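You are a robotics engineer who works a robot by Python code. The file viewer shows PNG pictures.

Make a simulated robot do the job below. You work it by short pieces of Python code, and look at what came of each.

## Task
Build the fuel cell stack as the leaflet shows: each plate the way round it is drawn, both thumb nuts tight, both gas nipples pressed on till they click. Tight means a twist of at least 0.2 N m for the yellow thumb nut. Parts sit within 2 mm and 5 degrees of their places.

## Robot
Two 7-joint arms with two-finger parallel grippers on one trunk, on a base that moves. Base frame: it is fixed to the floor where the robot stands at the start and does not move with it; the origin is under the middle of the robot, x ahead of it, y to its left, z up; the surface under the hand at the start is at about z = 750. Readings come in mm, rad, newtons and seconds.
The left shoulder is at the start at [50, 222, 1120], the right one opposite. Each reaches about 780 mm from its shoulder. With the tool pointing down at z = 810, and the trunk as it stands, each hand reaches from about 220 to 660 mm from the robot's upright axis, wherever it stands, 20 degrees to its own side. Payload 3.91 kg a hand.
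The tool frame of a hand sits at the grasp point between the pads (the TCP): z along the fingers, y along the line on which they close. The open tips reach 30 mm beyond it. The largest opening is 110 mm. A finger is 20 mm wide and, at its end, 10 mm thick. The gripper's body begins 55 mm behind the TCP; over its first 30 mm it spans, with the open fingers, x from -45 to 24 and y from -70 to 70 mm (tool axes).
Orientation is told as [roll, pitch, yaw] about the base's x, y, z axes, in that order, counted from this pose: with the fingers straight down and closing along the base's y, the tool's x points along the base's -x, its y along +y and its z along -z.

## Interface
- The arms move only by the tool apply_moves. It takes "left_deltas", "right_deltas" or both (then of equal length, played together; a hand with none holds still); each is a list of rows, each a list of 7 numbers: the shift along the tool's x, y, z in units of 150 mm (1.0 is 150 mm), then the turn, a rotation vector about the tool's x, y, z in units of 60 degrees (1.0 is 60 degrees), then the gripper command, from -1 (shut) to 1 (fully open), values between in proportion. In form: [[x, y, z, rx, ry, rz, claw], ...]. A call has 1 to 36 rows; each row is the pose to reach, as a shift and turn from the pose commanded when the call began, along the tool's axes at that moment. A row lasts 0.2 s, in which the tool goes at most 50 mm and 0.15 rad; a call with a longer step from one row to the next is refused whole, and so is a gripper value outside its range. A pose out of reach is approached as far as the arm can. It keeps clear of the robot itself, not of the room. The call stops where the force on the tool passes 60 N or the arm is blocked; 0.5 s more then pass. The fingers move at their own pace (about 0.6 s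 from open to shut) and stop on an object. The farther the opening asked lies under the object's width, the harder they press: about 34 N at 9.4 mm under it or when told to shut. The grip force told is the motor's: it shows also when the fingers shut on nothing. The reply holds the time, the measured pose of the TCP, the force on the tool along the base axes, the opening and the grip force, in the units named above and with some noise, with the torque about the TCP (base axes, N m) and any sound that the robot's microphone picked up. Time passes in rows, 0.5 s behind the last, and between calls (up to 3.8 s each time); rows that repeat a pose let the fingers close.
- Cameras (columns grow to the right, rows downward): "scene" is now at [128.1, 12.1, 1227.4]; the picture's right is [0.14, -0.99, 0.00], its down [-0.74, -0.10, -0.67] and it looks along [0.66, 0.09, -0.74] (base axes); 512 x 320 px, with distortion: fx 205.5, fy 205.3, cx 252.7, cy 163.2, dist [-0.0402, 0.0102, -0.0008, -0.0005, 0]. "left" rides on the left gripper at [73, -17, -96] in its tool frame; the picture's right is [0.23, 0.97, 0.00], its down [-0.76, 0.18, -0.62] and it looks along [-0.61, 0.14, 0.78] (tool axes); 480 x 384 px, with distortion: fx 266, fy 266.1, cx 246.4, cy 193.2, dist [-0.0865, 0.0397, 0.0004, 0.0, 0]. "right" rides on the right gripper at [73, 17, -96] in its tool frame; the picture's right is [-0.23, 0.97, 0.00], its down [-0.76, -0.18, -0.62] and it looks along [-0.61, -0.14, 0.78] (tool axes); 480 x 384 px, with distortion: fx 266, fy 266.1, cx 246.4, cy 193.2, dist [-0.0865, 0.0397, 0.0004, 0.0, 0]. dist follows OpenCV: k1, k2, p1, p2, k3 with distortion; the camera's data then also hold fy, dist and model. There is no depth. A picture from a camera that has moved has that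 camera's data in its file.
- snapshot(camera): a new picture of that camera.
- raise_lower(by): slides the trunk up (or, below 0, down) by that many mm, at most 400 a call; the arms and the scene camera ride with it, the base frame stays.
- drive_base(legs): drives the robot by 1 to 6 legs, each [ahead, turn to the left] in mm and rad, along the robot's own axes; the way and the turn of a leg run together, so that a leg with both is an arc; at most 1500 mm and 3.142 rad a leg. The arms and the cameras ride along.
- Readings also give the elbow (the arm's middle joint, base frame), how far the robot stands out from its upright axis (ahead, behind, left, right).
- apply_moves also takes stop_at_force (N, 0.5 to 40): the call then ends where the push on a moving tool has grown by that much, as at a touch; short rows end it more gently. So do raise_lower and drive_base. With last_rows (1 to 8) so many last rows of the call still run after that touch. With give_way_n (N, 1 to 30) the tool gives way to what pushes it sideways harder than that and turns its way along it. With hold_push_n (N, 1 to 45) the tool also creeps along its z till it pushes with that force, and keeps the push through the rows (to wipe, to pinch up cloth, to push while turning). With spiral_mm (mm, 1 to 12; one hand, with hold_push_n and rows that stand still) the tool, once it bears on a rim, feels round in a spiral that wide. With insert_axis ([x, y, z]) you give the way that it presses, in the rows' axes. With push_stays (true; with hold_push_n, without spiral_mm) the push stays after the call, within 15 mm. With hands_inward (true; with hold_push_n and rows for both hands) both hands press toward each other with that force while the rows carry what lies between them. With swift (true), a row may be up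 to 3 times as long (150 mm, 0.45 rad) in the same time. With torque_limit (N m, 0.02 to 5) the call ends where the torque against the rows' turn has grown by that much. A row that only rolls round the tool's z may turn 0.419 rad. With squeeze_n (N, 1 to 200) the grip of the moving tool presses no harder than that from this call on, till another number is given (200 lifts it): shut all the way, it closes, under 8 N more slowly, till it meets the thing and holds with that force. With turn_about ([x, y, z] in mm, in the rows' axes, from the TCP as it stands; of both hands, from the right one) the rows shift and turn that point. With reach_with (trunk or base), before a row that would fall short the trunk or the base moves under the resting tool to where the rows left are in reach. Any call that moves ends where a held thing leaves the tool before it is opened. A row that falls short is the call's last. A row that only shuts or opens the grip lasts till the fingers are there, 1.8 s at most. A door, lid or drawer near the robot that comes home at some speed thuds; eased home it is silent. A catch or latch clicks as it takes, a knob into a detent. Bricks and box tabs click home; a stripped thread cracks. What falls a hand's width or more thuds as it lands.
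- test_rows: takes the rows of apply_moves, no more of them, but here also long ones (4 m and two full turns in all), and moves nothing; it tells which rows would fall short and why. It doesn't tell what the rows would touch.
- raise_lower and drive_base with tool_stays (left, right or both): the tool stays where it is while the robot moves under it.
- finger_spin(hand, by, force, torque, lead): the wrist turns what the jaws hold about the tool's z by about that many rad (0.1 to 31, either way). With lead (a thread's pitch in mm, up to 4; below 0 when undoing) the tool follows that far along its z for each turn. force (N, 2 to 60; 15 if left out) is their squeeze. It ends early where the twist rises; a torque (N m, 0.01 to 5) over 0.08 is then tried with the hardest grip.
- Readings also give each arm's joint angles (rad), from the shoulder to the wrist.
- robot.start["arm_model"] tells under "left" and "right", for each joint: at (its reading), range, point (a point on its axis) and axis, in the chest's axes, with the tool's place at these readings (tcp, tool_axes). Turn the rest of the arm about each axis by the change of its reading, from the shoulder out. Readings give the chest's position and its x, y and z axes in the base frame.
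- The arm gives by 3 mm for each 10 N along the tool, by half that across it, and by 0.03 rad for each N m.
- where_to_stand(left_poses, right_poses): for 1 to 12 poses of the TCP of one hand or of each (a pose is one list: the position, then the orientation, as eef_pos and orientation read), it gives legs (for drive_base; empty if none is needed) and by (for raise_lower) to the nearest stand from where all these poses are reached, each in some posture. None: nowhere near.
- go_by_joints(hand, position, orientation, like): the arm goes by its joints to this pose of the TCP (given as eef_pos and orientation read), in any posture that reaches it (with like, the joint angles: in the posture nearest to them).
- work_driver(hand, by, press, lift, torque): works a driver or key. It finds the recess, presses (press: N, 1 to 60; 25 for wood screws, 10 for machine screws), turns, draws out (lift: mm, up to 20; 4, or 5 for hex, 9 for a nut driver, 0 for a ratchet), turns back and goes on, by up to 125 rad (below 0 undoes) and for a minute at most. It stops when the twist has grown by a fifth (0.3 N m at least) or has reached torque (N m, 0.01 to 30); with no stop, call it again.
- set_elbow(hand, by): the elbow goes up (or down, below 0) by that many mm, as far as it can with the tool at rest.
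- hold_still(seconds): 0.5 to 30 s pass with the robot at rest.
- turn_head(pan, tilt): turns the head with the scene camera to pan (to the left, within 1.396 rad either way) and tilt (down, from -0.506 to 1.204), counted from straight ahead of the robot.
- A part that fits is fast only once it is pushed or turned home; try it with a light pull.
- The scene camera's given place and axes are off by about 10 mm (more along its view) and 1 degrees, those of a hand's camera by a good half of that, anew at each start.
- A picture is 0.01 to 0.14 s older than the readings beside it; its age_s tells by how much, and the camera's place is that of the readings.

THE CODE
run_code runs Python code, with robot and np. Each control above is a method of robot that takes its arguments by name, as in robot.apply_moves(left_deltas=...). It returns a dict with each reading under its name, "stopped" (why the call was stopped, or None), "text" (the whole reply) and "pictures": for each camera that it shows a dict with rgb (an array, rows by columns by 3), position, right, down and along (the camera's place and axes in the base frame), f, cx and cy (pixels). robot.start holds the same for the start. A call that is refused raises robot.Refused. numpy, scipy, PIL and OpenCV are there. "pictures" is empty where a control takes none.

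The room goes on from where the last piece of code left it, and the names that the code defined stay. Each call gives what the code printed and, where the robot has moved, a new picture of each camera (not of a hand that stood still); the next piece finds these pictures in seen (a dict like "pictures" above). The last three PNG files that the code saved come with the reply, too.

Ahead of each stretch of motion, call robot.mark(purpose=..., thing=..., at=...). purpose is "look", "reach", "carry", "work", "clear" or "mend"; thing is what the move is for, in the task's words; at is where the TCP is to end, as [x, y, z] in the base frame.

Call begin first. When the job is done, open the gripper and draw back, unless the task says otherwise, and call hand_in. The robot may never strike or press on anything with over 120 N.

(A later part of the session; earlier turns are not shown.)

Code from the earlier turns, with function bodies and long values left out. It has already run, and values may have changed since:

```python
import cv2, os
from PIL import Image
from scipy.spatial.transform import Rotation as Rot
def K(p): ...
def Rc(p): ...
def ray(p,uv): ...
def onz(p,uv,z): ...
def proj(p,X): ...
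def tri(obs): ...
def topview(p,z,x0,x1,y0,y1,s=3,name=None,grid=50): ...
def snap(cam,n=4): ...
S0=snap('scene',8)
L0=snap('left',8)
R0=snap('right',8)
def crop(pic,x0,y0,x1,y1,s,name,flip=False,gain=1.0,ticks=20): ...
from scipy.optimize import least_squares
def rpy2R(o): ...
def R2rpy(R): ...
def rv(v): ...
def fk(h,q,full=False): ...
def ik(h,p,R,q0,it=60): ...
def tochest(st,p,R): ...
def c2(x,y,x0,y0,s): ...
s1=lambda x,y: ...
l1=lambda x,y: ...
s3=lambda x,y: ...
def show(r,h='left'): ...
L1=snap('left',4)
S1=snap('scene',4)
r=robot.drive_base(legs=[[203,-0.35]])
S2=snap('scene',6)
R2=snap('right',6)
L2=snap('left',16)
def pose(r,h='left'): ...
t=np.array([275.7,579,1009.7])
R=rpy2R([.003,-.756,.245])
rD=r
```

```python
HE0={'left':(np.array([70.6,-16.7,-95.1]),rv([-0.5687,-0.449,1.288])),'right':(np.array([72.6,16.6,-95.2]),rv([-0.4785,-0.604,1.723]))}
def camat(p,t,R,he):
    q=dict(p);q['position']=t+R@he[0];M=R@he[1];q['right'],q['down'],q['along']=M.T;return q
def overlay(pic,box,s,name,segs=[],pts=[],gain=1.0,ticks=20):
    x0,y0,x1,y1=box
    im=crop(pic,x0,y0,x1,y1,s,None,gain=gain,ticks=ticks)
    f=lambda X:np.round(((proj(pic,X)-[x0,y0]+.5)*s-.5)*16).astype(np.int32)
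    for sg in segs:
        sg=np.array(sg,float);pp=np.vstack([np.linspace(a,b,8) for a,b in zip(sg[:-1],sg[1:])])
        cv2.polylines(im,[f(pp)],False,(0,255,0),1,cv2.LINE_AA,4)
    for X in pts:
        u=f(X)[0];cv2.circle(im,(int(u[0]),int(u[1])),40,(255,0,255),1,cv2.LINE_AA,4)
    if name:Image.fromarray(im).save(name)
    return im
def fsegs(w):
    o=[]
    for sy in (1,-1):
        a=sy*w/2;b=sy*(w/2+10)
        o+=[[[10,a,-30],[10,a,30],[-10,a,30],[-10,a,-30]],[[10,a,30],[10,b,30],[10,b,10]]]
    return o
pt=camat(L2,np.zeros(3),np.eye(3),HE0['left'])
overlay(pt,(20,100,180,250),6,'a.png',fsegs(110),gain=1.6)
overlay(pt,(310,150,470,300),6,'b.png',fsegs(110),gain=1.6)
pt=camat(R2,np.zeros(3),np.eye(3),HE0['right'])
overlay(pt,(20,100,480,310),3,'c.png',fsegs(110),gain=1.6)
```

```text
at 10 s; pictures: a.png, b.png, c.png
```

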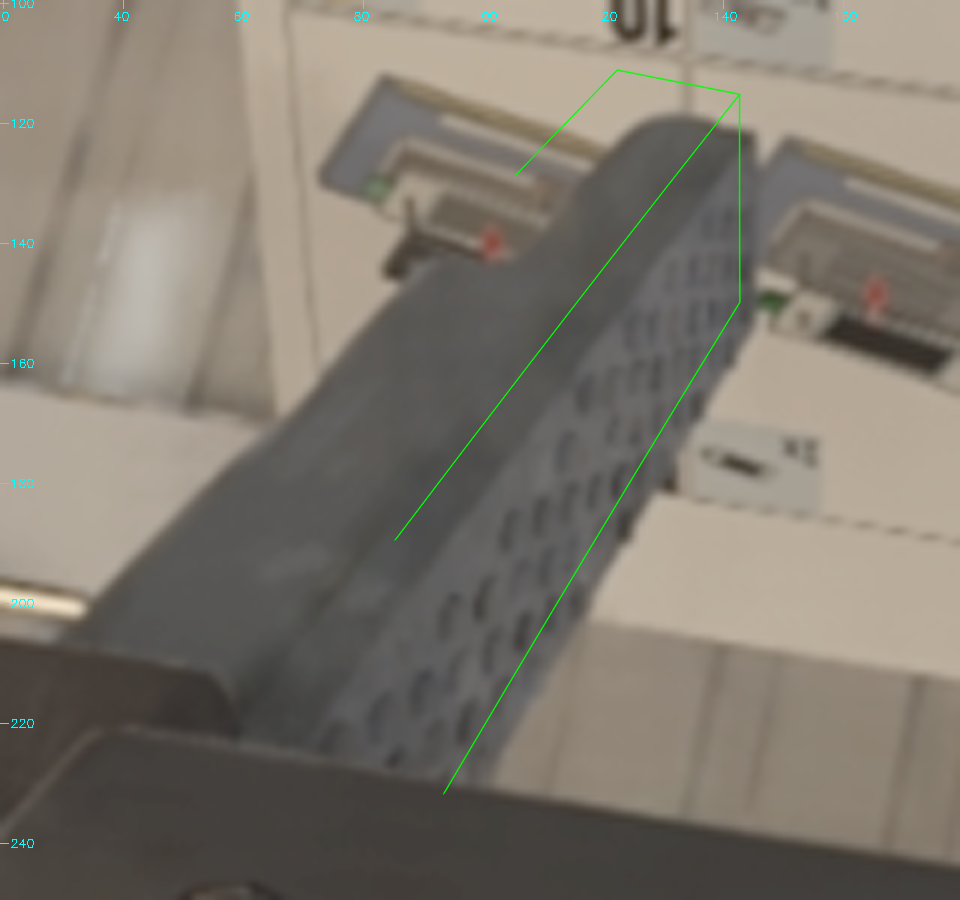

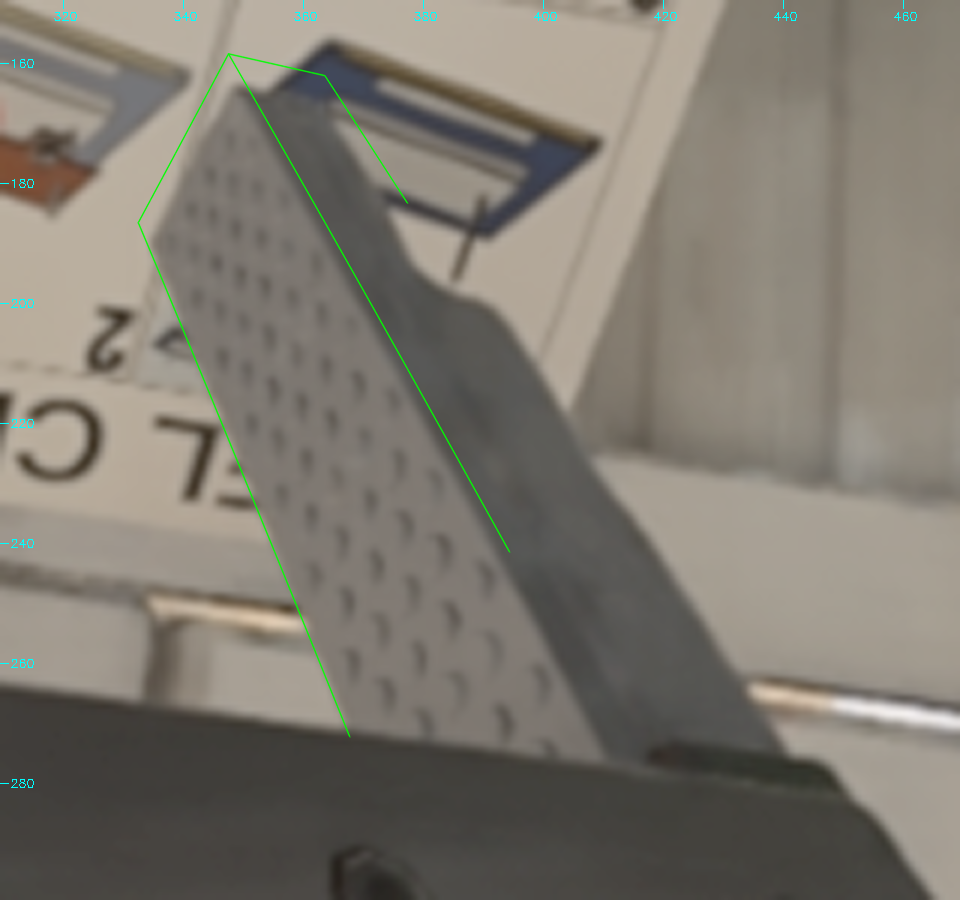

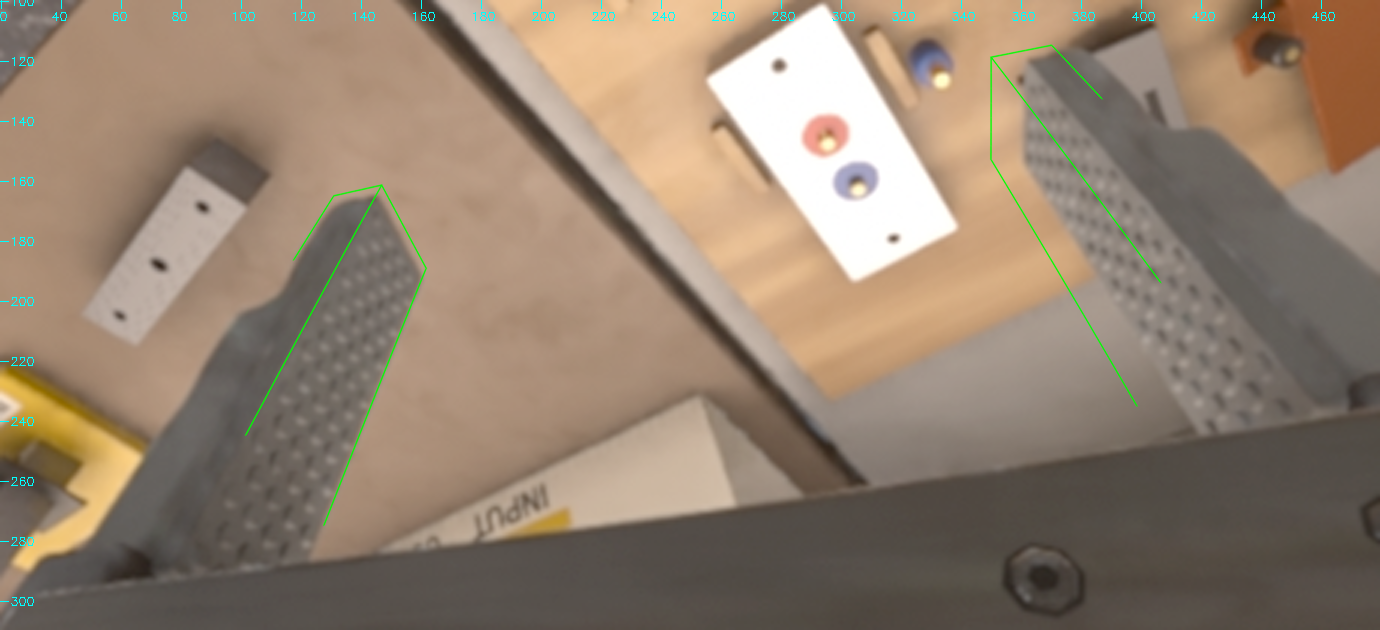

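```python
from scipy.spatial.transform import Slerp
from scipy.interpolate import PchipInterpolator
ST={'r':rD}
GR={'left':1.0,'right':1.0}
def w2g(w): return float(np.clip(w/55.-1,-1,1))
def cur(h='left'): return pose(ST['r'],h)
def plan(h,wps,vmax=38,wmax=0.125,nmin=2,start=None,n=None):
    """wps: list of (pos,R[,grip]); smooth path, eased ends"""
    t0,R0_=start if start is not None else cur(h)
    P=[t0]+[np.array(w[0],float) for w in wps];RR=[R0_]+[w[1] for w in wps]
    G=[GR[h]]
    for w in wps:G.append(w[2] if len(w)>2 else G[-1])
    d=[max(np.linalg.norm(P[i+1]-P[i])/vmax,Rot.from_matrix(RR[i].T@RR[i+1]).magnitude()/wmax,1e-3) for i in range(len(wps))]
    s=np.r_[0,np.cumsum(d)]
    pi=PchipInterpolator(s,np.array(P));sl=Slerp(s,Rot.from_matrix(RR))
    N=n or max(nmin,int(np.ceil(s[-1]+1.2)))
    while True:
        v=np.ones(N)
        if N>=3: v[0]=0.5;v[-1]=0.35
        if N>=6: v[-2]=0.75
        u=np.clip(np.cumsum(v)/v.sum()*s[-1],0,s[-1])
        pp=pi(u);rr=sl(u).as_matrix();gg=np.interp(u,s,G)
        dp=np.linalg.norm(np.diff(np.vstack([t0,pp]),axis=0),axis=1).max()
        dr=max(Rot.from_matrix(a.T@b).magnitude() for a,b in zip([R0_]+list(rr[:-1]),rr))
        if dp<48 and dr<0.147:break
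        N+=1
    rows=[list(map(float,np.r_[R0_.T@(p-t0)/150,Rot.from_matrix(R0_.T@R).as_rotvec()/(np.pi/3),g])) for p,R,g in zip(pp,rr,gg)]
    return rows
def run(rows,h='left',other=None,**kw):
    a={h+'_deltas':rows}
    if other is not None:
        o='right' if h=='left' else 'left';a[o+'_deltas']=other;GR[o]=other[-1][6]
    r=robot.apply_moves(**a,**kw);ST['r']=r;GR[h]=rows[-1][6];show(r,h);return r
def go(wps,h='left',vmax=38,wmax=0.125,nmin=2,test=True,**kw):
    rows=plan(h,wps,vmax,wmax,nmin)
    return run(rows,h,**kw)
V={}
def view(name,h='left',n=6):
    p=snap(h,n);t,R=cur(h);p['t']=t;p['R']=R;p['h']=h;p['w']=ST['r'][h+'_width']
    Rk=Rc(p)@HE0[h][1].T;p['Rk']=Rk;p['tk']=p['position']-Rk@HE0[h][0]
    print(name,'cam-derived minus reading',p['tk']-t,Rot.from_matrix(Rk@R.T).as_rotvec())
    V[name]=p;return p
def addview(name,p,t,R,h):
    p['t']=t;p['R']=R;p['h']=h;Rk=Rc(p)@HE0[h][1].T;p['Rk']=Rk;p['tk']=p['position']-Rk@HE0[h][0];V[name]=p
addview('L0',L0,*pose(robot.start),'left');addview('L1',L1,np.array([275.7,579,1009.7]),rpy2R([.003,-.756,.245]),'left');addview('L2',L2,*pose(rD),'left')
addview('R0',R0,*pose(robot.start,'right'),'right');addview('R2',R2,*pose(rD,'right'),'right')
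rows=plan('left',[([600,170,950],rpy2R([0,0,-0.75]))])
print(robot.test_rows(left_deltas=rows)['text'])
robot.mark(purpose='reach',thing='copper plate with the black terminal',at=[600,170,950])
r=run(rows)
print(r['text'],r['pictures'].keys())
A=view('A')
robot.mark(purpose='look',thing='parts board and stack base',at=[600,170,950])
r=robot.turn_head(pan=0.72,tilt=0.92);ST['r']=r;show(r)
A2=view('A2');S3=snap('scene',6)
crop(A2,0,0,480,290,3,'a.png',gain=1.2)
```

```text
every row is in reach
stopped: None | t 12.8
  eef_pos [601.6, 168.5, 951.3] | orientation [-0.002, 0.0, -0.749] | ft_force [-0.5, 0.1, 0.3] | torque [-0.02, 0.03, -0.01] | width 110.2 | gripper_force 0.1 | joint angles [1.222, 1.401, -1.11, 2.208, 1.595, -1.698, 0.37] | chest position [184.5, -31.3, 1117.8]
   left joints allow a turn about the tool's z of : [3.316, -2.618]
   stops so far : 1
time: 12.8
left_eef_pos: [601.6, 168.5, 951.3]
left_orientation: [-0.002, 0.0, -0.749]
left_ft_force: [-0.5, 0.1, 0.3]
left_torque: [-0.02, 0.03, -0.01]
left_width: 110.2
left_gripper_force: 0.1
left_joint angles: [1.222, 1.401, -1.11, 2.208, 1.595, -1.698, 0.37]
left_elbow: [460.9, 417.2, 1104.4]
right_eef_pos: [535.9, -230.5, 990.6]
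right_orientation: [0.0, 0.001, -0.326]
right_ft_force: [0.0, 0.4, 1.2]
right_torque: [-0.02, -0.03, -0.02]
right_width: 110.0
right_gripper_force: 0.1
right_joint angles: [1.759, 0.518, -1.583, 1.864, -1.391, 1.6, -1.792]
right_elbow: [367.7, -464.6, 1167.8]
left joints allow a turn about the tool's z of: [3.316, -2.618]
trunk travel left (down, up): [-359.0, 123.0]
robot x, y, heading: [183.4, -31.7, -0.323]
stands out: [442.0, 293.0, 578.0, 407.0]
chest position: [184.5, -31.3, 1117.8]
chest axes: [[0.9477, -0.3191, 0.0], [0.3191, 0.9477, 0.0], [0.0, 0.0, 1.0]]
head pan, tilt: [0.136, 0.836]
stops so far: 1 dict_keys([])
A cam-derived minus reading [-1.661  2.146 -1.903] [ 0.     0.001 -0.003]
stopped: None | t 14.2
  eef_pos [601.7, 168.9, 951.3] | orientation [-0.002, -0.002, -0.749] | ft_force [0.3, -0.6, 0.4] | torque [0.0, -0.02, -0.03] | width 110.2 | gripper_force 0.0 | joint angles [1.222, 1.403, -1.11, 2.21, 1.595, -1.695, 0.368] | chest position [184.5, -31.3, 1117.8]
   stops so far : 1
A2 cam-derived minus reading [-1.704  2.134 -1.851] [-0.     0.001 -0.002]
at 14 s; pictures: scene, left, a.png
```

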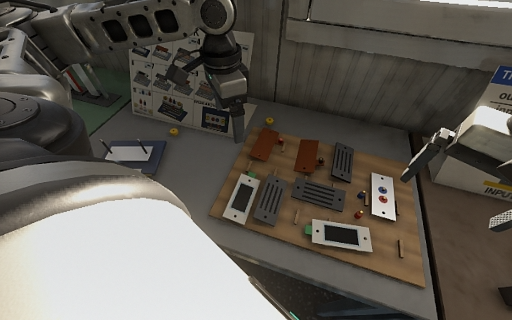

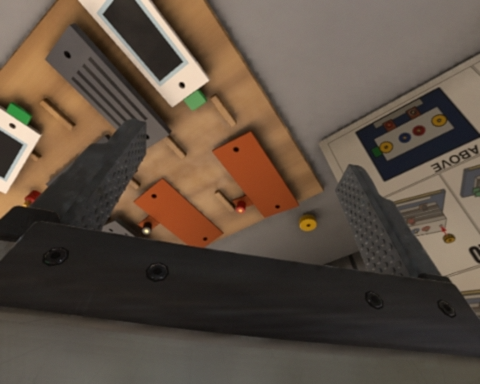

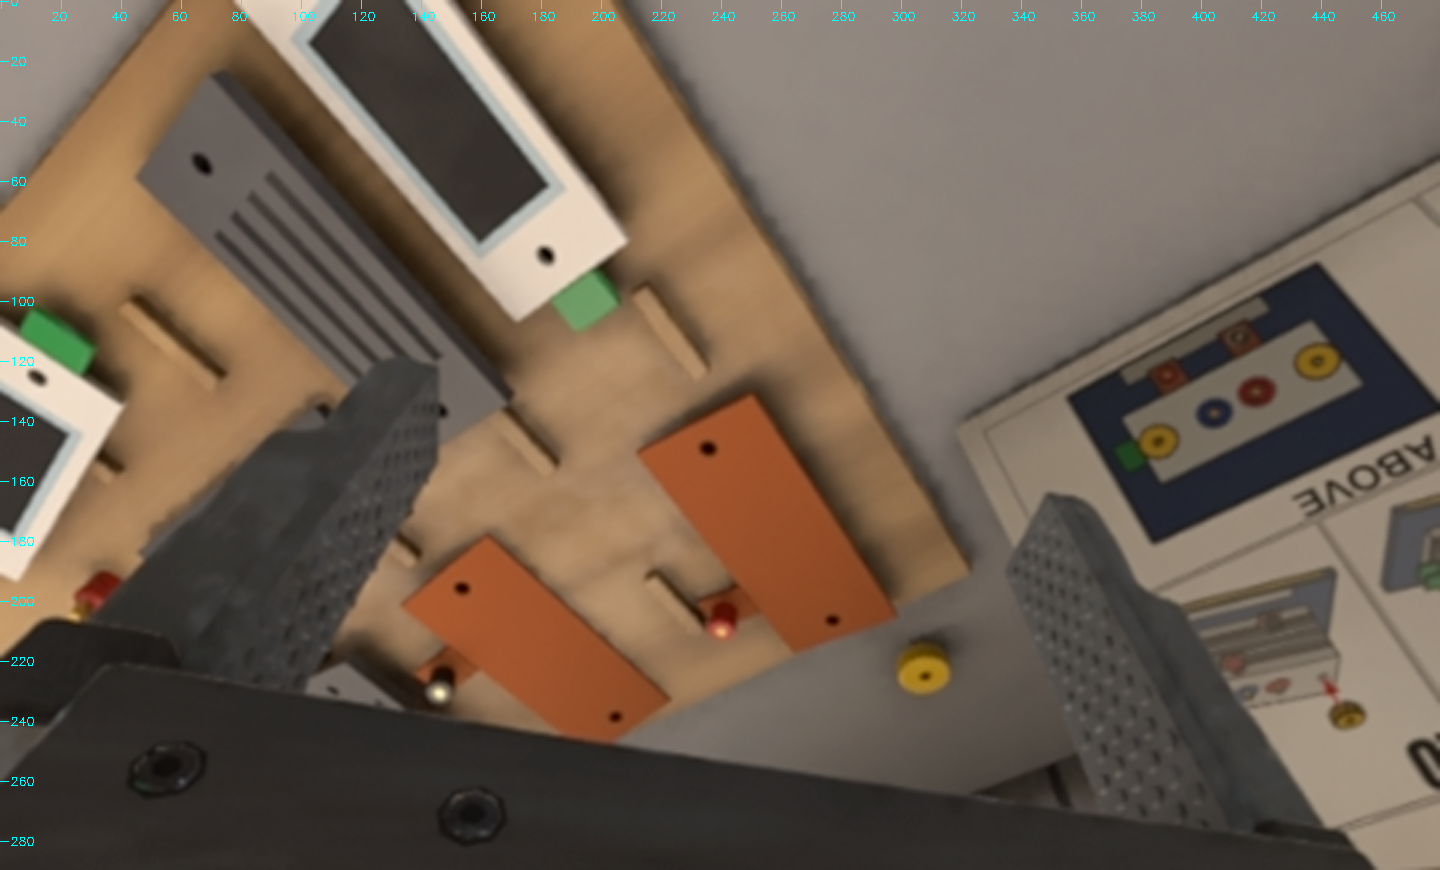

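```python
for n,p in (('S0',S0),('S1',S1),('S2',S2),('S3',S3)):
    p['h']='scene';V[n]=p
def lum(p): return p['rgb'].astype(float)@[0.4,0.45,0.15]
def blob(p,uv,r=4,dark=True):
    g=lum(p);g=g if dark else 255-g
    u=np.array(uv,float)
    x0,y0=int(round(u[0])),int(round(u[1]));k=max(2,int(r*0.7))
    sub=cv2.GaussianBlur(g,(0,0),0.8)[max(y0-k,0):y0+k+1,max(x0-k,0):x0+k+1];j,i=np.unravel_index(sub.argmin(),sub.shape);u=np.array([max(x0-k,0)+i,max(y0-k,0)+j],float)
    Y,X=np.mgrid[:g.shape[0],:g.shape[1]]
    for it in range(4):
        d=np.hypot(X-u[0],Y-u[1]);bg=np.median(g[(d>r)&(d<r+1.3)]);m=d<=r
        w=np.clip(bg-g[m],0,None);w=np.clip(w-0.2*w.max(),0,0.6*w.max())
        u=np.array([(X[m]*w).sum(),(Y[m]*w).sum()])/w.sum()
    return u
r0=lambda x,y:np.array([480-(x+.5)/4-.5,300-(y+.5)/4-.5])
OBS={}
def ob(v,n,uv,r=None):
    u=blob(V[v],uv,r) if r else np.array(uv,float)
    if r and np.linalg.norm(u-uv)>2: print('moved',v,n,u-uv)
    OBS[(v,n)]=u
for n,xy in dict(cuKa=(641,553),cuRa=(494,579),g1a=(587,749),g1b=(579,628),g2a=(645,615),g2b=(764,590),g3a=(743,524),m1a=(493,802),m1b=(495,669),m2b=(745,704),m2a=(863,654),topa=(875,568),topb=(838,487)).items(): ob('S2',n,s3(*xy),2.5)
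for n,xy in dict(cuRa=(729,416),g1a=(786,537),g1b=(790,460),g2b=(942,470),g3a=(933,421),m1a=(712,553),m1b=(723,472),m2b=(912,540),m2a=(1018,533)).items(): ob('S0',n,s3(*xy),2.2)
for n,xy in dict(cuKa=(462,588),cuKb=(615,717),cuRa=(708,448),cuRb=(832,620),g1a=(201,163),m1b=(545,255),m2b=(37,377),nut2=(925,676)).items(): ob('A2',n,s3(*xy),5 if n!='nut2' else 3.5)
for n,xy in dict(cuKa=(641,284),g1a=(517,692),g1b=(500,434),g2a=(652,404),g2b=(923,345),g3a=(870,217),m1a=(294,817),m2b=(888,581),m2a=(1156,468),topa=(1170,296),topb=(1075,143)).items(): ob('R0',n,r0(*xy),3.8)
for n,xy in dict(m1a=(61,42),m1b=(78,106),g1a=(12,49),nut1=(249,185)).items(): ob('L0',n,np.array(xy),3.2)
for n,xy in dict(m2a=(274,42),topa=(278,121),topb=(317,179),g2b=(362,71),g2a=(466,7),cuKa=(468,73)).items(): ob('R2',n,np.array(xy),4)
names=sorted(set(n for v,n in OBS))
X={}
for n in names:
    o=[(V[v],u) for (v,m),u in OBS.items() if m==n]
    if len(o)>1:
        X[n],res=tri(o);print(n,X[n],[v for (v,m) in OBS if m==n],res)
crop(S3,190,100,440,290,6,'a.png',gain=1.4)
```

```text
moved S0 cuRa [-2.331  3.009]
moved S0 g3a [-2.195  2.691]
moved S0 m1b [ 2.968 -3.691]
moved L0 m1b [ 2.497 -4.879]
cuKa [667.482 -14.396 769.359] ['S2', 'A2', 'R0', 'R2'] [array([-0.9, -2.5]), array([-1.3, -0.3]), array([-0.1, -2.7]), array([-1.9, -0.8])]
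cuRa [666.025 121.574 748.535] ['S2', 'S0', 'A2'] [array([0. , 1.1]), array([ 2.4, -2.6]), array([ 3. , -7.6])]
g1a [491.371  34.819 766.98 ] ['S2', 'S0', 'A2', 'R0', 'L0'] [array([-0.5, -0.8]), array([ 0.6, -1.9]), array([ 1.8, -2.7]), array([-2. , -1.8]), array([-0.5, -2.5])]
g1b [596.376  42.365 765.285] ['S2', 'S0', 'R0'] [array([-0.8, -0.7]), array([ 0.4, -1.8]), array([-1.8, -4.9])]
g2a [593.565 -16.367 778.434] ['S2', 'R0', 'R2'] [array([-0.2, -2. ]), array([-0.3, -1.8]), array([-0.5, -2.5])]
g2b [ 605.153 -120.168  765.097] ['S2', 'S0', 'R0', 'R2'] [array([-0.1, -1.3]), array([ 0.9, -1.9]), array([ 1.5, -5.1]), array([-2.1, -0.9])]
g3a [ 686.759 -114.088  756.957] ['S2', 'S0', 'R0'] [array([-0.6, -0.3]), array([ 2.4, -3.5]), array([ 1.5, -8. ])]
m1a [467.276 103.507 761.006] ['S2', 'S0', 'R0', 'L0'] [array([-1.2, -0.3]), array([ 0.1, -1.8]), array([-3.6, -1.4]), array([ 0.9, -2.5])]
m1b [570.557 108.028 759.38 ] ['S2', 'S0', 'A2', 'L0'] [array([0.6, 0. ]), array([-1.9,  3. ]), array([-1.3, -3.3]), array([-4.1,  7.5])]
m2a [ 528.721 -189.974  762.701] ['S2', 'S0', 'R0', 'R2'] [array([ 0.7, -0.7]), array([ 1.5, -1.4]), array([ 3. , -4.7]), array([0.2, 0.2])]
m2b [505.372 -86.791 764.205] ['S2', 'S0', 'A2', 'R0'] [array([ 0.4, -0.8]), array([ 1.3, -1.7]), array([ 0.8, -3. ]), array([ 0.9, -3.2])]
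topa [ 604.8   -224.608  776.161] ['S2', 'R0', 'R2'] [array([ 1.3, -2.4]), array([ 1.3, -2.2]), array([ 0.4, -2.7])]
topb [ 704.314 -216.621  781.817] ['S2', 'R0', 'R2'] [array([ 1.2, -2.7]), array([ 0.7, -2. ]), array([ 0.7, -3.6])]
at 14 s; pictures: a.png
```

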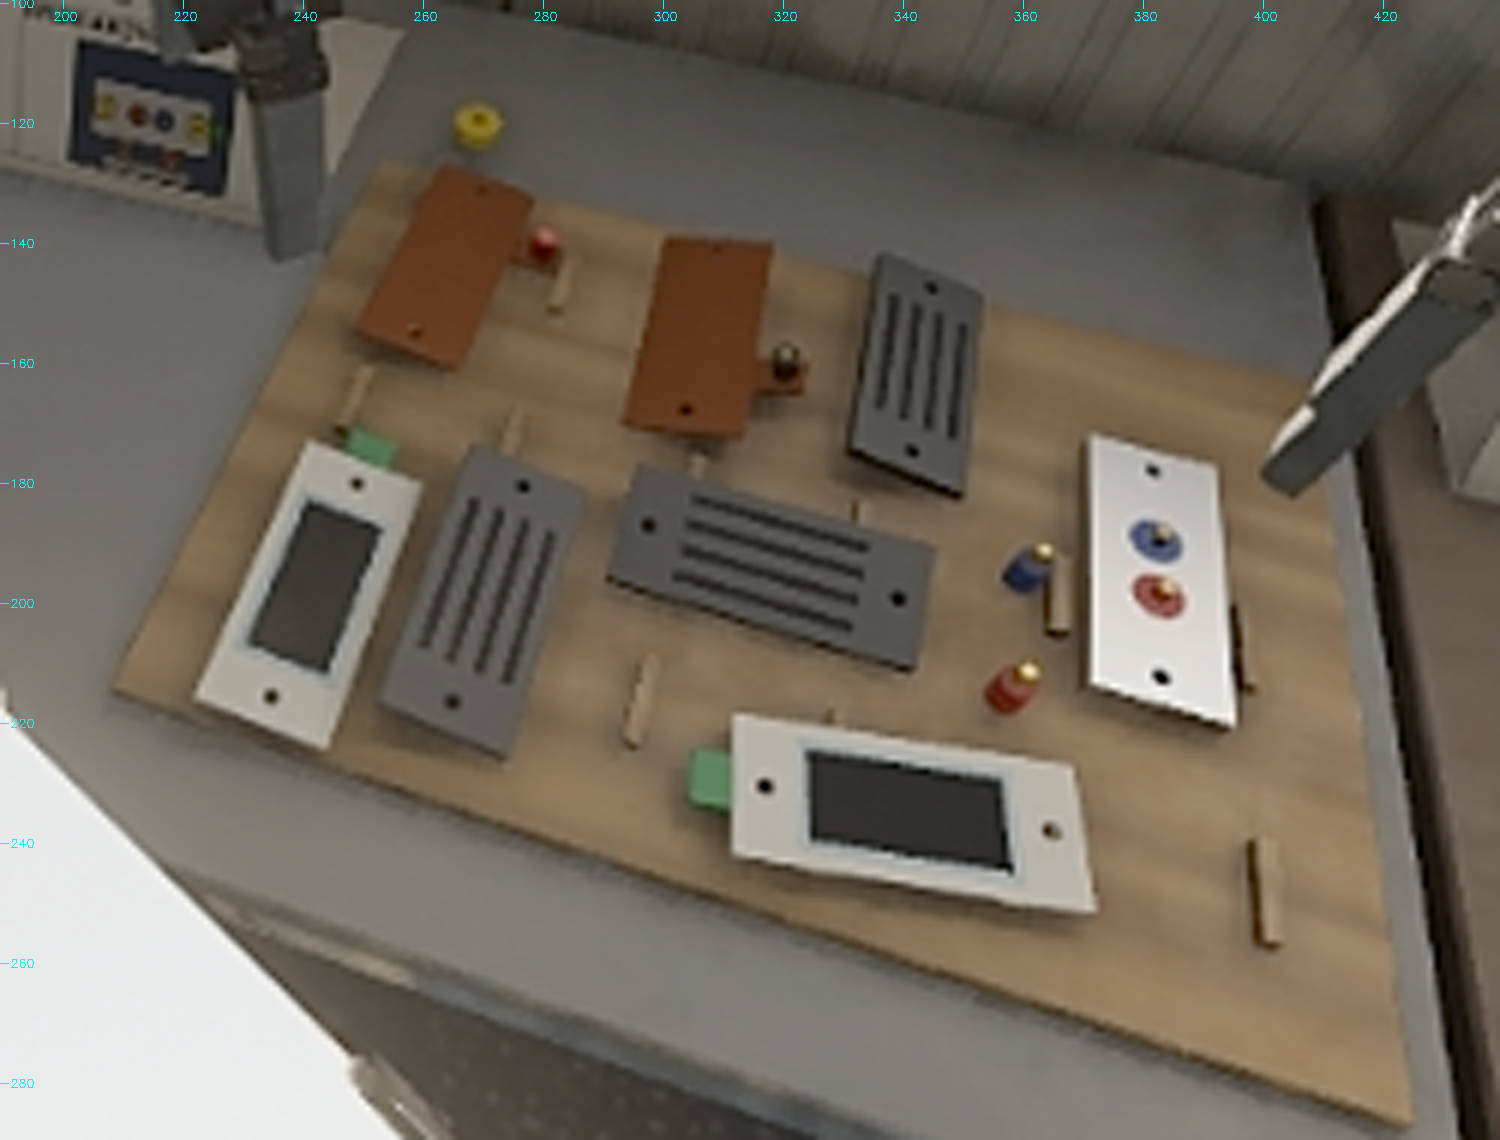

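```python
for k in [('S0','cuRa'),('S0','g3a'),('S0','m1b'),('L0','m1b')]: OBS.pop(k)
s6=lambda x,y:c2(x,y,190,100,6)
for n,xy in dict(cuKa=(685,409),g1a=(452,701),g1b=(523,487),g2a=(648,524),g2b=(898,598),g3a=(912,451),g3b=(932,288),m1a=(271,696),m1b=(357,484),m2b=(765,786),topa=(1161,677),topb=(1153,470)).items(): ob('S3',n,s6(*xy),2.5)
for n,xy in dict(nut2=(479,119),cuKb=(717,249),cuRb=(483,190),cuKaL=(621,423),cuKaR=(742,438),cuKbL=(666,237),cuKbR=(775,241),cuRaL=(356,330),cuRaR=(456,369),cuRbL=(441,163),cuRbR=(536,198),m1aL=(194,697),m1aR=(326,750),m1bL=(308,440),m1bR=(424,484)).items(): ob('S3',n,s6(*xy))
for n,xy in dict(cuKaL=(487,534),cuKaR=(401,605),cuKbL=(671,699),cuRaL=(750,392),cuRaR=(637,452),cuRbL=(897,617),cuRbR=(795,653),m1bL=(629,240),m1bR=(518,321)).items(): ob('A2',n,s3(*xy))
for n,xy in dict(cuKaL=(585,326),cuKaR=(707,278),cuRaR=(383,362),m1aL=(185,879),m1aR=(397,835)).items(): ob('R0',n,r0(*xy))
for n,a,b in [('lfTL',s1(722,625),l1(331,686)),('lfTR',s1(925,630),l1(137,664)),('lfBL',s1(737,773),l1(347,558)),('lfBR',s1(927,780),l1(164,537))]:
    ob('S0',n,a);ob('L0',n,b)
for n,xy in dict(lfTR=(1154,544),lfBR=(1066,398),lfBL=(1319,262)).items(): ob('A2',n,s3(*xy))
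for n,xy in dict(lfTL=(229,511),lfTR=(336,491),lfBR=(360,557),lfBL=(255,578)).items(): ob('S2',n,s3(*xy))
crop(V['L1'],0,0,220,130,6,'a.png',gain=1.3)
crop(V['L0'],0,20,130,150,7,'b.png',gain=1.3)
crop(V['L0'],230,70,370,200,8,'c.png',gain=1.3)
```

```text
at 14 s; pictures: a.png, b.png, c.png
```

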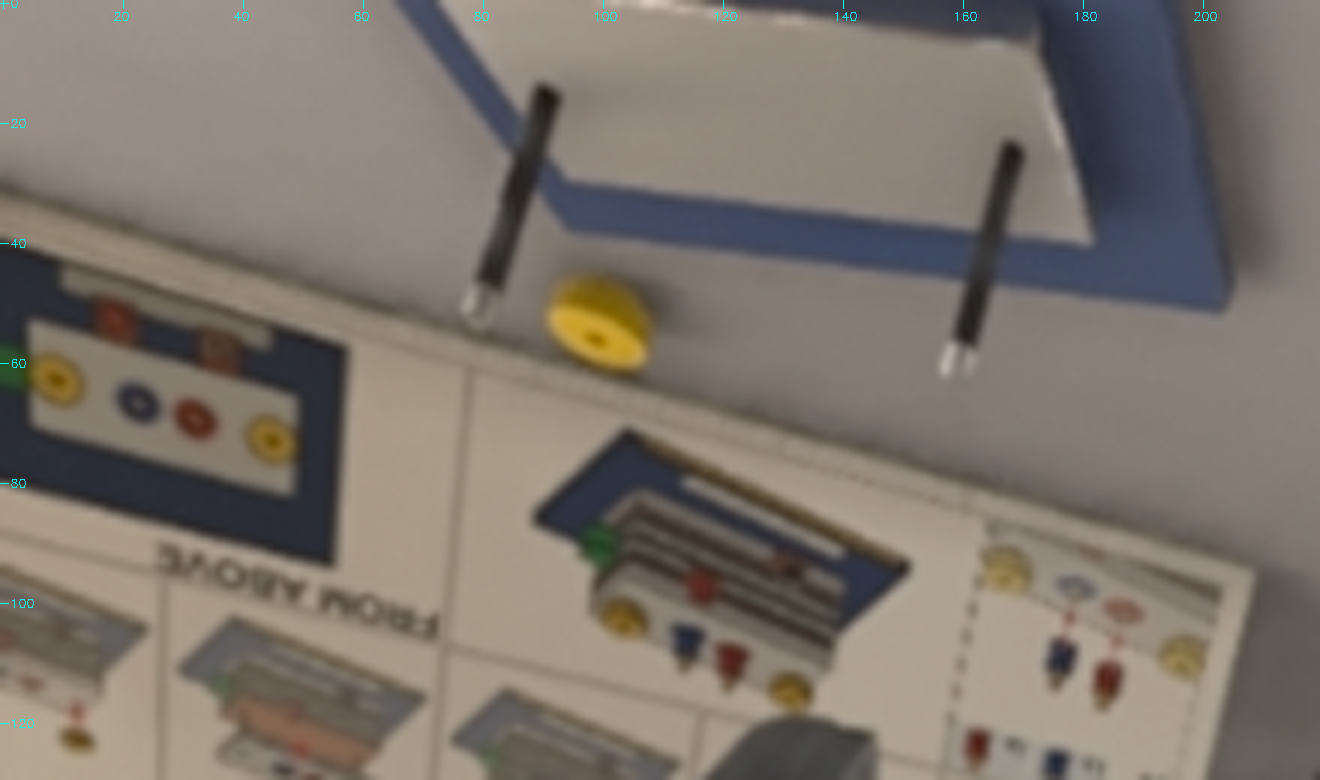

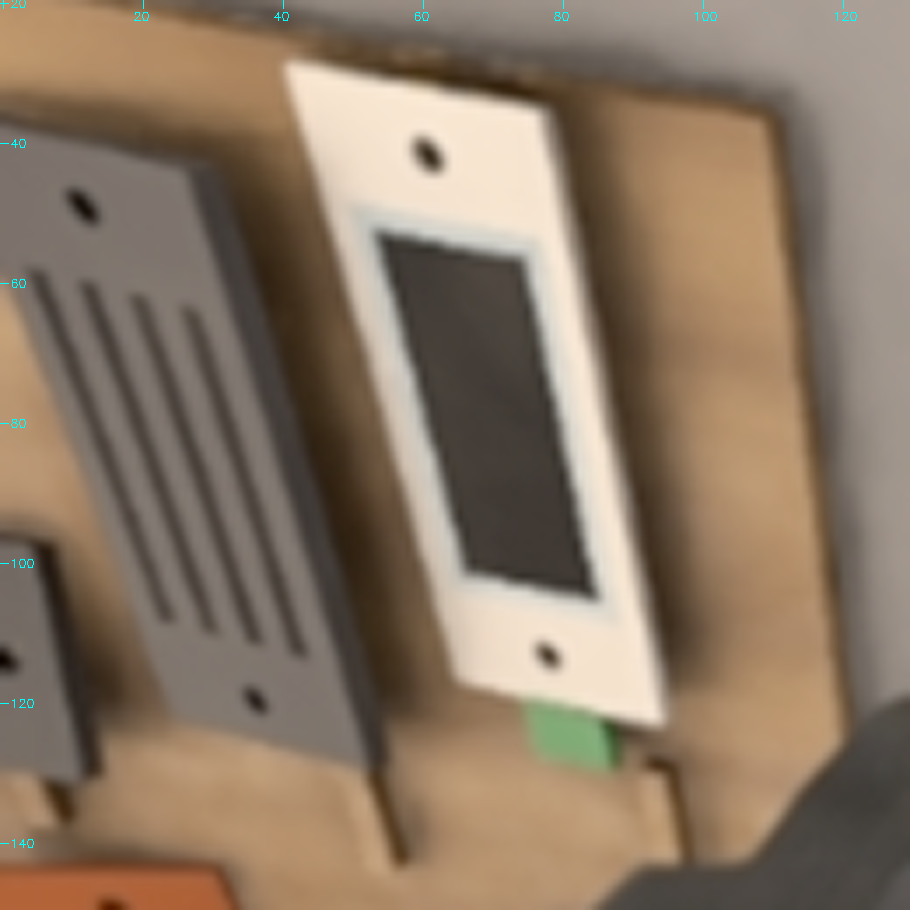

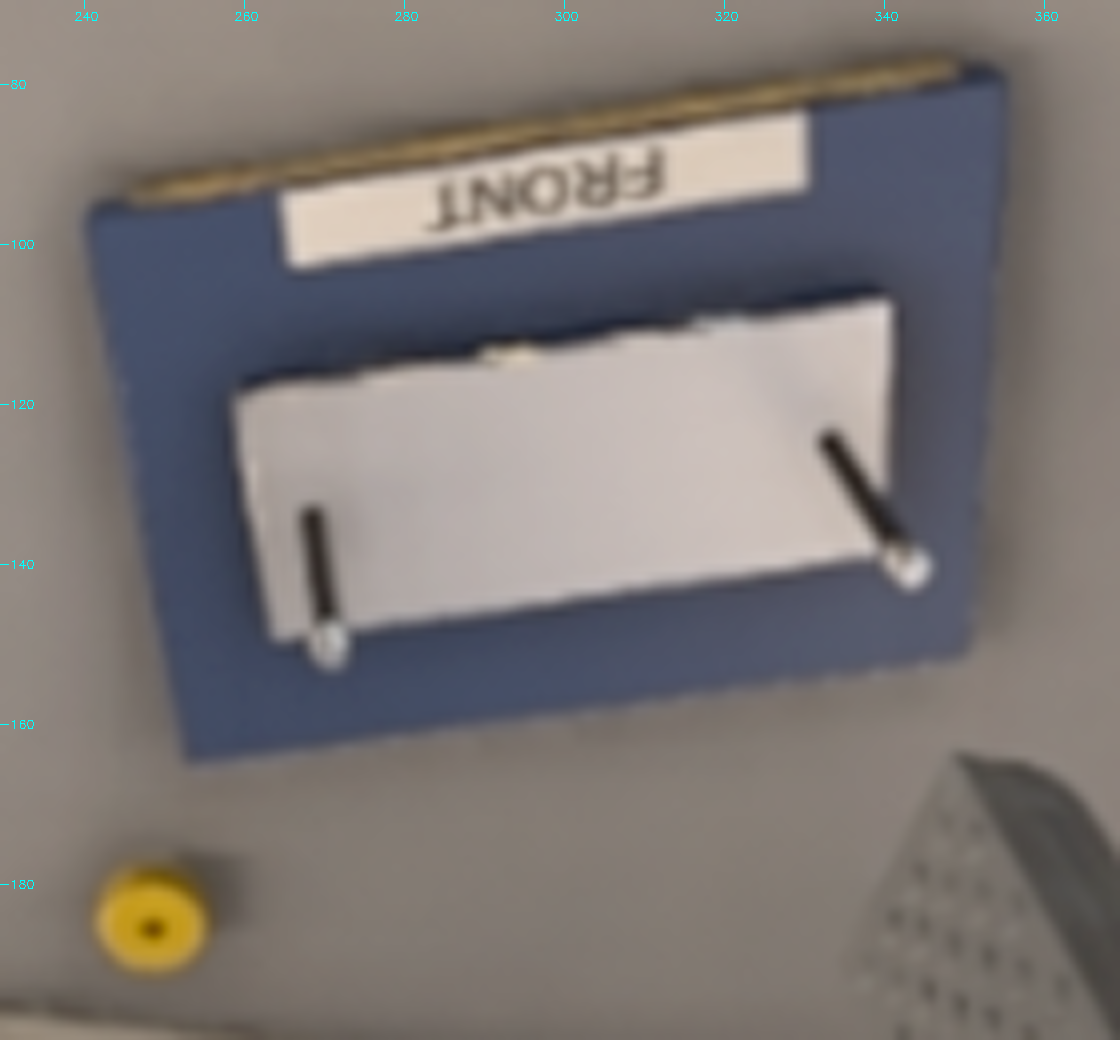

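```python
f=lambda x,y:c2(x,y,0,20,7)
for n,xy in dict(m1b=(547,655),g1b=(255,700)).items(): ob('L0',n,f(*xy),3.2)
for n,xy in dict(m1aR=(283,59),m1aL=(545,105),m1bR=(455,682),m1bL=(663,729)).items(): ob('L0',n,f(*xy))
f=lambda x,y:c2(x,y,230,70,8)
for n,xy in dict(rodRb=(312,516),rodLb=(830,439),rodR=(332,657),rodL=(914,576),bpBR=(272,643),bpFL=(893,299),blBR=(187,767),blBL=(970,655)).items(): ob('L0',n,f(*xy))
f=lambda x,y:c2(x,y,0,0,6)
for n,xy in dict(rodRb=(547,94),rodLb=(1013,149),rodR=(476,322),rodL=(958,376),bpBR=(566,180),bpFL=(1035,45),blBR=(568,229),blBL=(1226,312),nut1=(596,338),lfTL=(334,568),lfBL=(349,348)).items(): ob('L1',n,f(*xy))
for n,xy in dict(rodLb=(324,480),rodRb=(429,460),nut1=(486,401)).items(): ob('S0',n,s3(*xy))
ob('S2','nut1',s3(145,638));ob('S2','nut2',s3(486,460))
FT={'left':[((1,-55.1),(145.2,121.8)),((-1,-55.1),(145.5,152.0)),((1,55.1),(348.7,164.3)),((-1,55.1),(334.7,189.5))],
    'right':[((1,-55),(146,164.5)),((-1,-55),(160.5,191.5)),((1,55),(361,119.5)),((-1,55),(360.5,153))]}
HE=dict(HE0)
def cam_of(p,mount,d,src):
    h=p['h']
    if h=='scene':
        M=Rc(p);q=dict(p);q['position']=p['position']+M@mount[:3]+d[:3];M=rv(d[3:])@M@rv(mount[3:]);q['right'],q['down'],q['along']=M.T;return q
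    t=p['tk']*src+p['t']*(1-src);R=rv(Rot.from_matrix(p['Rk']@p['R'].T).as_rotvec()*src)@p['R']
    return camat(p,t+d[:3],rv(d[3:])@R,(HE0[h][0]+mount[:3],HE0[h][1]@rv(mount[3:])))
def BA(src=1.0,verbose=True,sp=1.0,sr=0.002,fw=1.0):
    cnt={}
    for v,n in OBS:cnt[n]=cnt.get(n,0)+1
    names=[n for n in cnt if cnt[n]>1];vs=sorted(set(v for v,n in OBS if n in names))
    X0=np.array([tri([(V[v],u) for (v,m),u in OBS.items() if m==n])[0] for n in names])
    idx={v:[names.index(n) for (w,n) in OBS if w==v and n in names] for v in vs};uvs={v:np.array([u for (w,n),u in OBS.items() if w==v and n in names]) for v in vs}
    hs=['left','right','scene']
    def un(x): return x[:18].reshape(3,6),x[18],x[19:19+6*len(vs)].reshape(-1,6),x[19+6*len(vs):].reshape(-1,3)
    def res(x):
        m,hw,d,Xp=un(x);o=[]
        for i,v in enumerate(vs):
            q=cam_of(V[v],m[hs.index(V[v]['h'])],d[i],src);o.append(((proj(q,Xp[idx[v]])-uvs[v])/0.35).ravel())
        for i,h in enumerate(hs[:2]):
            q=camat(V['L0'],np.zeros(3),np.eye(3),(HE0[h][0]+m[i,:3],HE0[h][1]@rv(m[i,3:])))
            o.append(((proj(q,[[a[0]*hw,a[1],30] for a,b in FT[h]])-[b for a,b in FT[h]])*fw).ravel())
        o.append((m/np.array([[4,4,4,.008,.008,.008]]*2+[[8,8,12,.015,.015,.015]])).ravel());o.append((d/[sp,sp,sp,sr,sr,sr]).ravel());o.append([hw-9])
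        return np.concatenate(o)
    x0=np.r_[np.zeros(18),9,np.zeros(6*len(vs)),X0.ravel()]
    s=least_squares(res,x0,loss='soft_l1',f_scale=2,x_scale='jac',max_nfev=25)
    m,hw,d,Xp=un(s.x)
    C={v:cam_of(V[v],m[hs.index(V[v]['h'])],d[i],src) for i,v in enumerate(vs)}
    print('cost',s.cost,'hw',hw);print(m)
    if verbose:
        sd=np.sqrt(np.diag(np.linalg.inv(s.jac.T@s.jac)));print('sd',sd[:6])
        for i,v in enumerate(vs):
            e=np.linalg.norm(proj(C[v],Xp[idx[v]])-uvs[v],axis=1);print(v,d[i],'rms %.2f'%np.sqrt((e**2).mean()),[(names[j],round(a,1)) for j,a in zip(idx[v],e) if a>1])
    return m,dict(zip(names,Xp)),C
m_,X_,C_=BA(0.0,False)
M,X,C=BA(1.0)
for n in sorted(X):print(n,X[n].round(1))
for n in ['cuK','cuR','g1','g2','m1','m2','top']: print(n,np.linalg.norm(X[n+'a']-X[n+'b']))
print(np.linalg.norm(X['rodL']-X['rodR']),np.linalg.norm(X['rodLb']-X['rodRb']))
```

```text
cost 29.828136117359605 hw 9.16473459612599
[[  1.954  -0.016   0.203   0.004  -0.01    0.003]
 [ -3.203  -3.293   7.003   0.005   0.001  -0.   ]
 [  4.613  -1.059 -11.86    0.01   -0.      0.001]]
cost 30.06196011660281 hw 9.14144954287306
[[  1.738  -0.231   0.184   0.004  -0.008   0.002]
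 [ -3.506  -3.83    6.855   0.008   0.004  -0.   ]
 [  4.454  -1.435 -11.865   0.009  -0.002  -0.   ]]
sd [0.597 0.551 0.631 0.003 0.003 0.002]
A2 [ 0.859 -0.433  1.188 -0.001 -0.001  0.001] rms 0.17 []
L0 [ 0.    -0.268 -0.511  0.    -0.     0.   ] rms 0.25 []
L1 [-0.386  0.12  -0.292  0.001  0.002 -0.002] rms 0.15 []
R0 [-0.57   0.38  -0.288  0.     0.001  0.   ] rms 0.17 []
R2 [ 0.084  0.295 -0.023  0.    -0.     0.   ] rms 0.05 []
S0 [-0.118 -0.05   0.007 -0.    -0.    -0.   ] rms 0.27 []
S2 [ 0.122  0.085 -0.039  0.     0.     0.001] rms 0.17 []
S3 [ 0.05  -0.131  0.103  0.    -0.    -0.   ] rms 0.24 []
blBL [539.7 578.4 761.9]
blBR [609.6 414.5 760.4]
bpBR [566.5 422.7 774.3]
bpFL [464.9 521.3 773.6]
cuKa [666.7 -16.8 767.1]
cuKaL [652.5   8.9 761. ]
cuKaR [657.7 -44.4 772.1]
cuKb [771.6  -6.3 767.7]
cuKbL [781.4  21.  759.4]
cuRa [662.4 117.3 766.7]
cuRaL [649.2 144.1 768.9]
cuRaR [651.3  90.5 762.5]
cuRb [767.1 120.4 768. ]
cuRbL [777.5 147.9 770.9]
cuRbR [781.6  93.5 762.2]
g1a [489.   32.4 770.3]
g1b [594.4  39.4 771. ]
g2a [596.5 -17.3 770.9]
g2b [ 602.4 -123.2  770.6]
g3a [ 682.4 -117.9  769.4]
lfBL [706.1 341.8 764.5]
lfBR [713.9 248.3 763.4]
lfTL [739.9 344.  821.6]
lfTR [747.1 251.2 821.8]
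m1a [465.  100.5 765.4]
m1aL [450.7 127.2 769.7]
m1aR [455.4  71.8 759.3]
m1b [570.5 108.6 766.1]
m1bL [580.2 137.4 772.2]
m1bR [584.8  82.6 760.8]
m2a [ 526.8 -192.3  768.5]
m2b [503.2 -89.1 768.5]
nut1 [655.1 416.9 763. ]
nut2 [826.9 143.1 764. ]
rodL [495.8 521.6 831.4]
rodLb [494.6 520.8 775.2]
rodR [535.8 422.9 833.2]
rodRb [535.6 423.  775.6]
topa [ 608.4 -228.6  768.2]
topb [ 714.1 -221.9  768.5]
cuK 105.41346736531939
cuR 104.76714462875916
g1 105.61126656668073
g2 106.04520570700944
m1 105.79254691913034
m2 105.81258585563279
top 105.97085710061046
106.53504258579865 106.06172007342319
at 14 s; pictures: none, as the robot has not moved
```

```python
robot.mark(purpose='reach',thing='copper plate with the black terminal',at=[721,-14,845])
r=go([([700,15,885],rpy2R([0,0,-0.05]),w2g(84)),([721,-14,845],rpy2R([0,0,0.1]),w2g(84))])
B=view('B')
def camv(p,src=0.5): return cam_of(p,M[['left','right','scene'].index(p['h'])],np.zeros(6),src)
overlay(camv(B),(0,0,480,290),3,'a.png',pts=[X[n] for n in X],gain=1.2)
```

```text
stopped: None | t 16.6
  eef_pos [720.5, -12.3, 843.0] | orientation [0.007, -0.001, 0.102] | ft_force [-0.2, -0.8, -0.2] | torque [-0.05, 0.07, 0.0] | width 83.9 | gripper_force 0.1 | joint angles [1.21, 0.63, -1.299, 1.482, 1.272, -1.602, 1.236] | chest position [184.5, -31.1, 1116.4]
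   left joints allow a turn about the tool's z of : [4.189, -1.745]
   stops so far : 1
B cam-derived minus reading [-3.842 -0.031  0.729] [-0.001 -0.002  0.001]
at 17 s; pictures: scene, left, a.png
```

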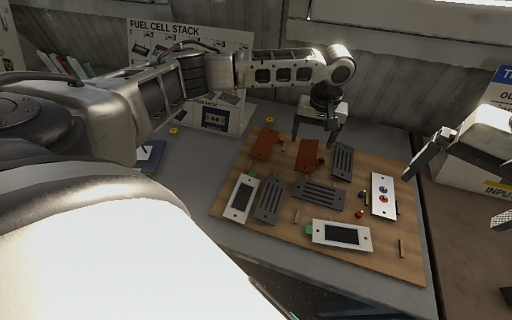

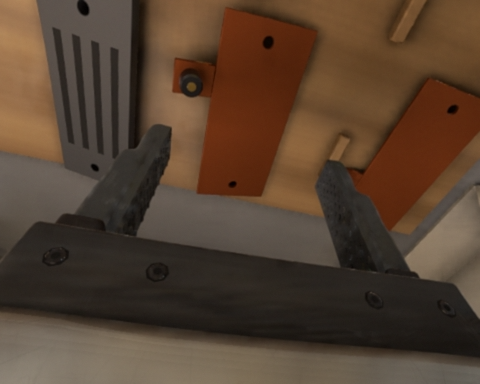

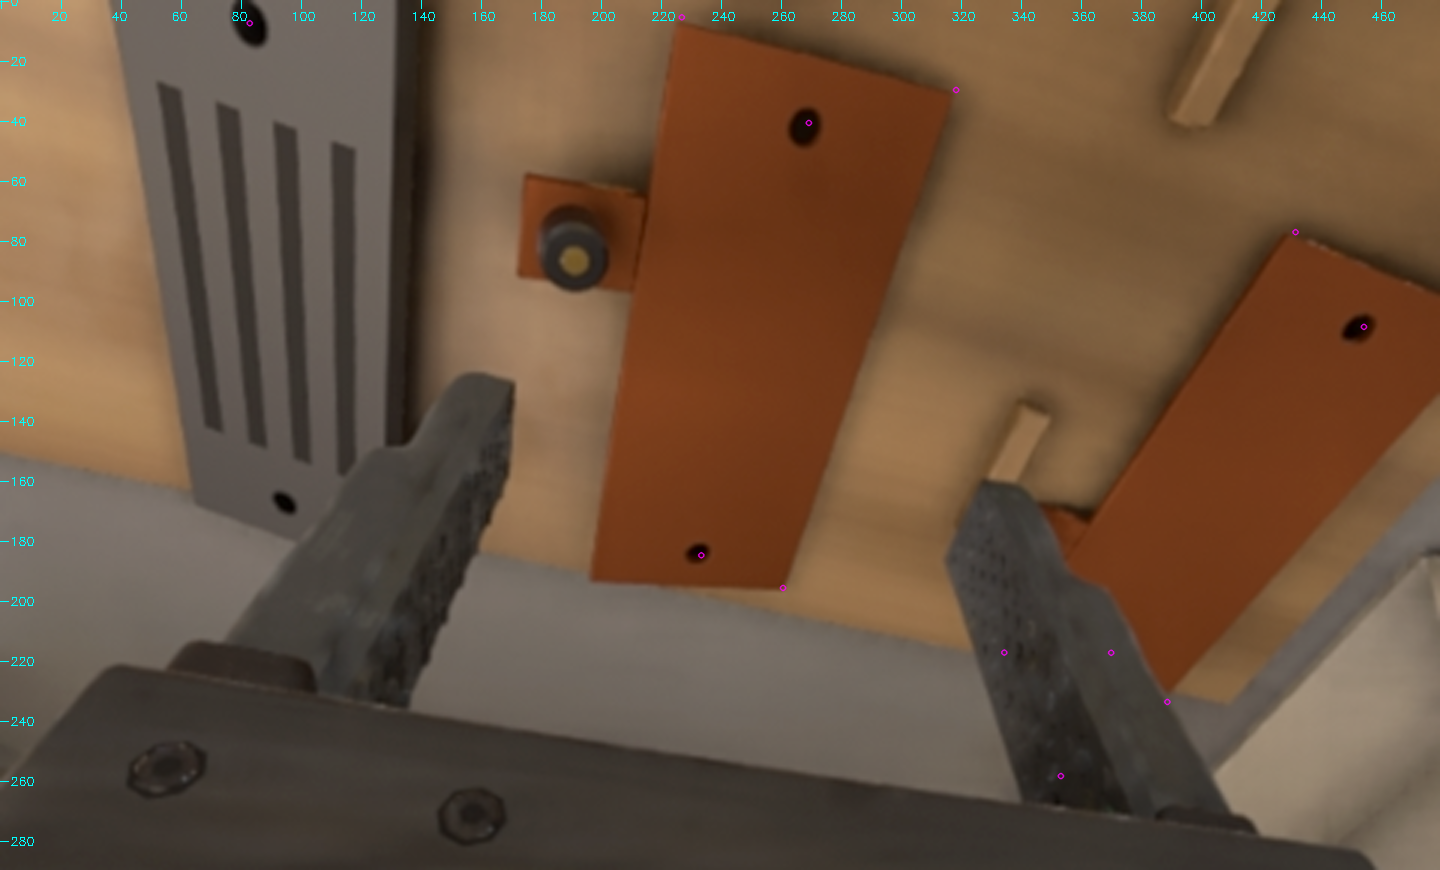

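```python
for n,(xy,r_) in dict(cuKa=((805,127),9),cuKb=((697,552),6),cuRa=((1358,328),8),g3b=((284,502),6)).items(): ob('B',n,s3(*xy),r_)
for n,xy in dict(cuKaR=(677,23),cuKaL=(951,95),cuKbR=(590,581),cuKbL=(783,589),cuRaR=(1291,235),rib1a=(1169,121),).items(): ob('B',n,s3(*xy))
FT['left']+=[((1,-41.95),s3(515,382)),((1,41.95),s3(984,479)),((-1,41.95),s3(946,556))]
m_,X_,C_=BA(0.0)
M,X,C=BA(1.0)
for n in sorted(X):
    if n[:2] in('cu','g3'):print(n,X[n].round(1),X_[n].round(1))
crop(B,160,0,330,110,8,'a.png',gain=1.5)
crop(V['R0'],285,200,390,280,12,'b.png',gain=1.3,flip=True)
crop(V['A2'],125,120,310,255,7,'c.png',gain=1.3,flip=True)
```

```text
cost 34.079266137999085 hw 9.14510544625161
[[  1.879  -0.321   0.346   0.004  -0.009   0.003]
 [ -3.242  -3.401   7.177   0.005   0.002   0.   ]
 [  4.909  -1.661 -11.728   0.009  -0.001   0.   ]]
sd [0.519 0.455 0.535 0.003 0.002 0.002]
A2 [ 0.436  1.068 -0.715  0.001 -0.    -0.001] rms 0.18 []
B [-1.129 -0.497  0.585 -0.001 -0.     0.   ] rms 0.10 []
L0 [ 0.416 -0.467  0.711 -0.    -0.001 -0.   ] rms 0.25 []
L1 [-0.156  0.054 -0.444  0.     0.002 -0.   ] rms 0.12 []
R0 [-0.653 -0.695 -0.058 -0.     0.001  0.   ] rms 0.19 []
R2 [ 0.93   0.757 -0.137  0.    -0.001 -0.   ] rms 0.08 []
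S0 [-0.214  0.018 -0.1   -0.     0.    -0.   ] rms 0.28 []
S2 [ 0.189  0.08   0.052  0.    -0.     0.001] rms 0.17 []
S3 [ 0.108 -0.21   0.119 -0.    -0.    -0.   ] rms 0.26 []
cost 33.921508230515734 hw 9.10343708056281
[[  1.56   -0.397   0.552   0.004  -0.008   0.002]
 [ -3.72   -3.759   6.856   0.009   0.003  -0.   ]
 [  4.469  -2.182 -11.826   0.007  -0.002   0.   ]]
sd [0.512 0.454 0.531 0.003 0.002 0.002]
A2 [ 0.846 -0.231  0.921 -0.001 -0.001  0.001] rms 0.17 []
B [ 0.784  0.26   0.25  -0.    -0.    -0.   ] rms 0.09 []
L0 [-0.102 -0.18  -0.525  0.    -0.     0.   ] rms 0.25 []
L1 [-0.448  0.093 -0.351  0.001  0.003 -0.002] rms 0.16 []
R0 [-0.632  0.411 -0.292  0.001  0.001  0.   ] rms 0.20 []
R2 [ 0.134  0.096 -0.201 -0.    -0.     0.   ] rms 0.05 []
S0 [-0.195 -0.023  0.059 -0.    -0.    -0.   ] rms 0.27 []
S2 [ 0.122  0.046 -0.123 -0.     0.     0.001] rms 0.16 []
S3 [ 0.093 -0.145  0.102  0.    -0.    -0.   ] rms 0.27 []
cuKa [667.  -16.9 766.2] [668.5 -17.6 766.3]
cuKaL [652.9   8.9 760.1] [654.4   8.2 760.1]
cuKaR [658.1 -44.8 771. ] [659.5 -45.4 771. ]
cuKb [772.   -6.8 766. ] [773.5  -7.6 765.9]
cuKbL [781.2  21.5 759.4] [782.7  20.7 759.3]
cuKbR [789.9 -32.3 767. ] [782.1 -33.4 777.8]
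cuRa [662.4 117.4 766. ] [664.  116.8 765.9]
cuRaL [649.3 144.3 768.2] [650.7 143.7 768.4]
cuRaR [651.4  90.7 762.1] [653.  90. 762.]
cuRb [767.4 120.4 767. ] [769.  119.8 767.3]
cuRbL [777.9 147.9 769.9] [779.5 147.4 770.2]
cuRbR [781.9  93.6 761.2] [783.6  92.9 761.4]
g3a [ 681.7 -117.9  769.8] [ 683.8 -118.9  768.9]
g3b [ 788.4 -113.3  768.6] [ 788.9 -113.6  769.5]
at 17 s; pictures: a.png, b.png, c.png
```

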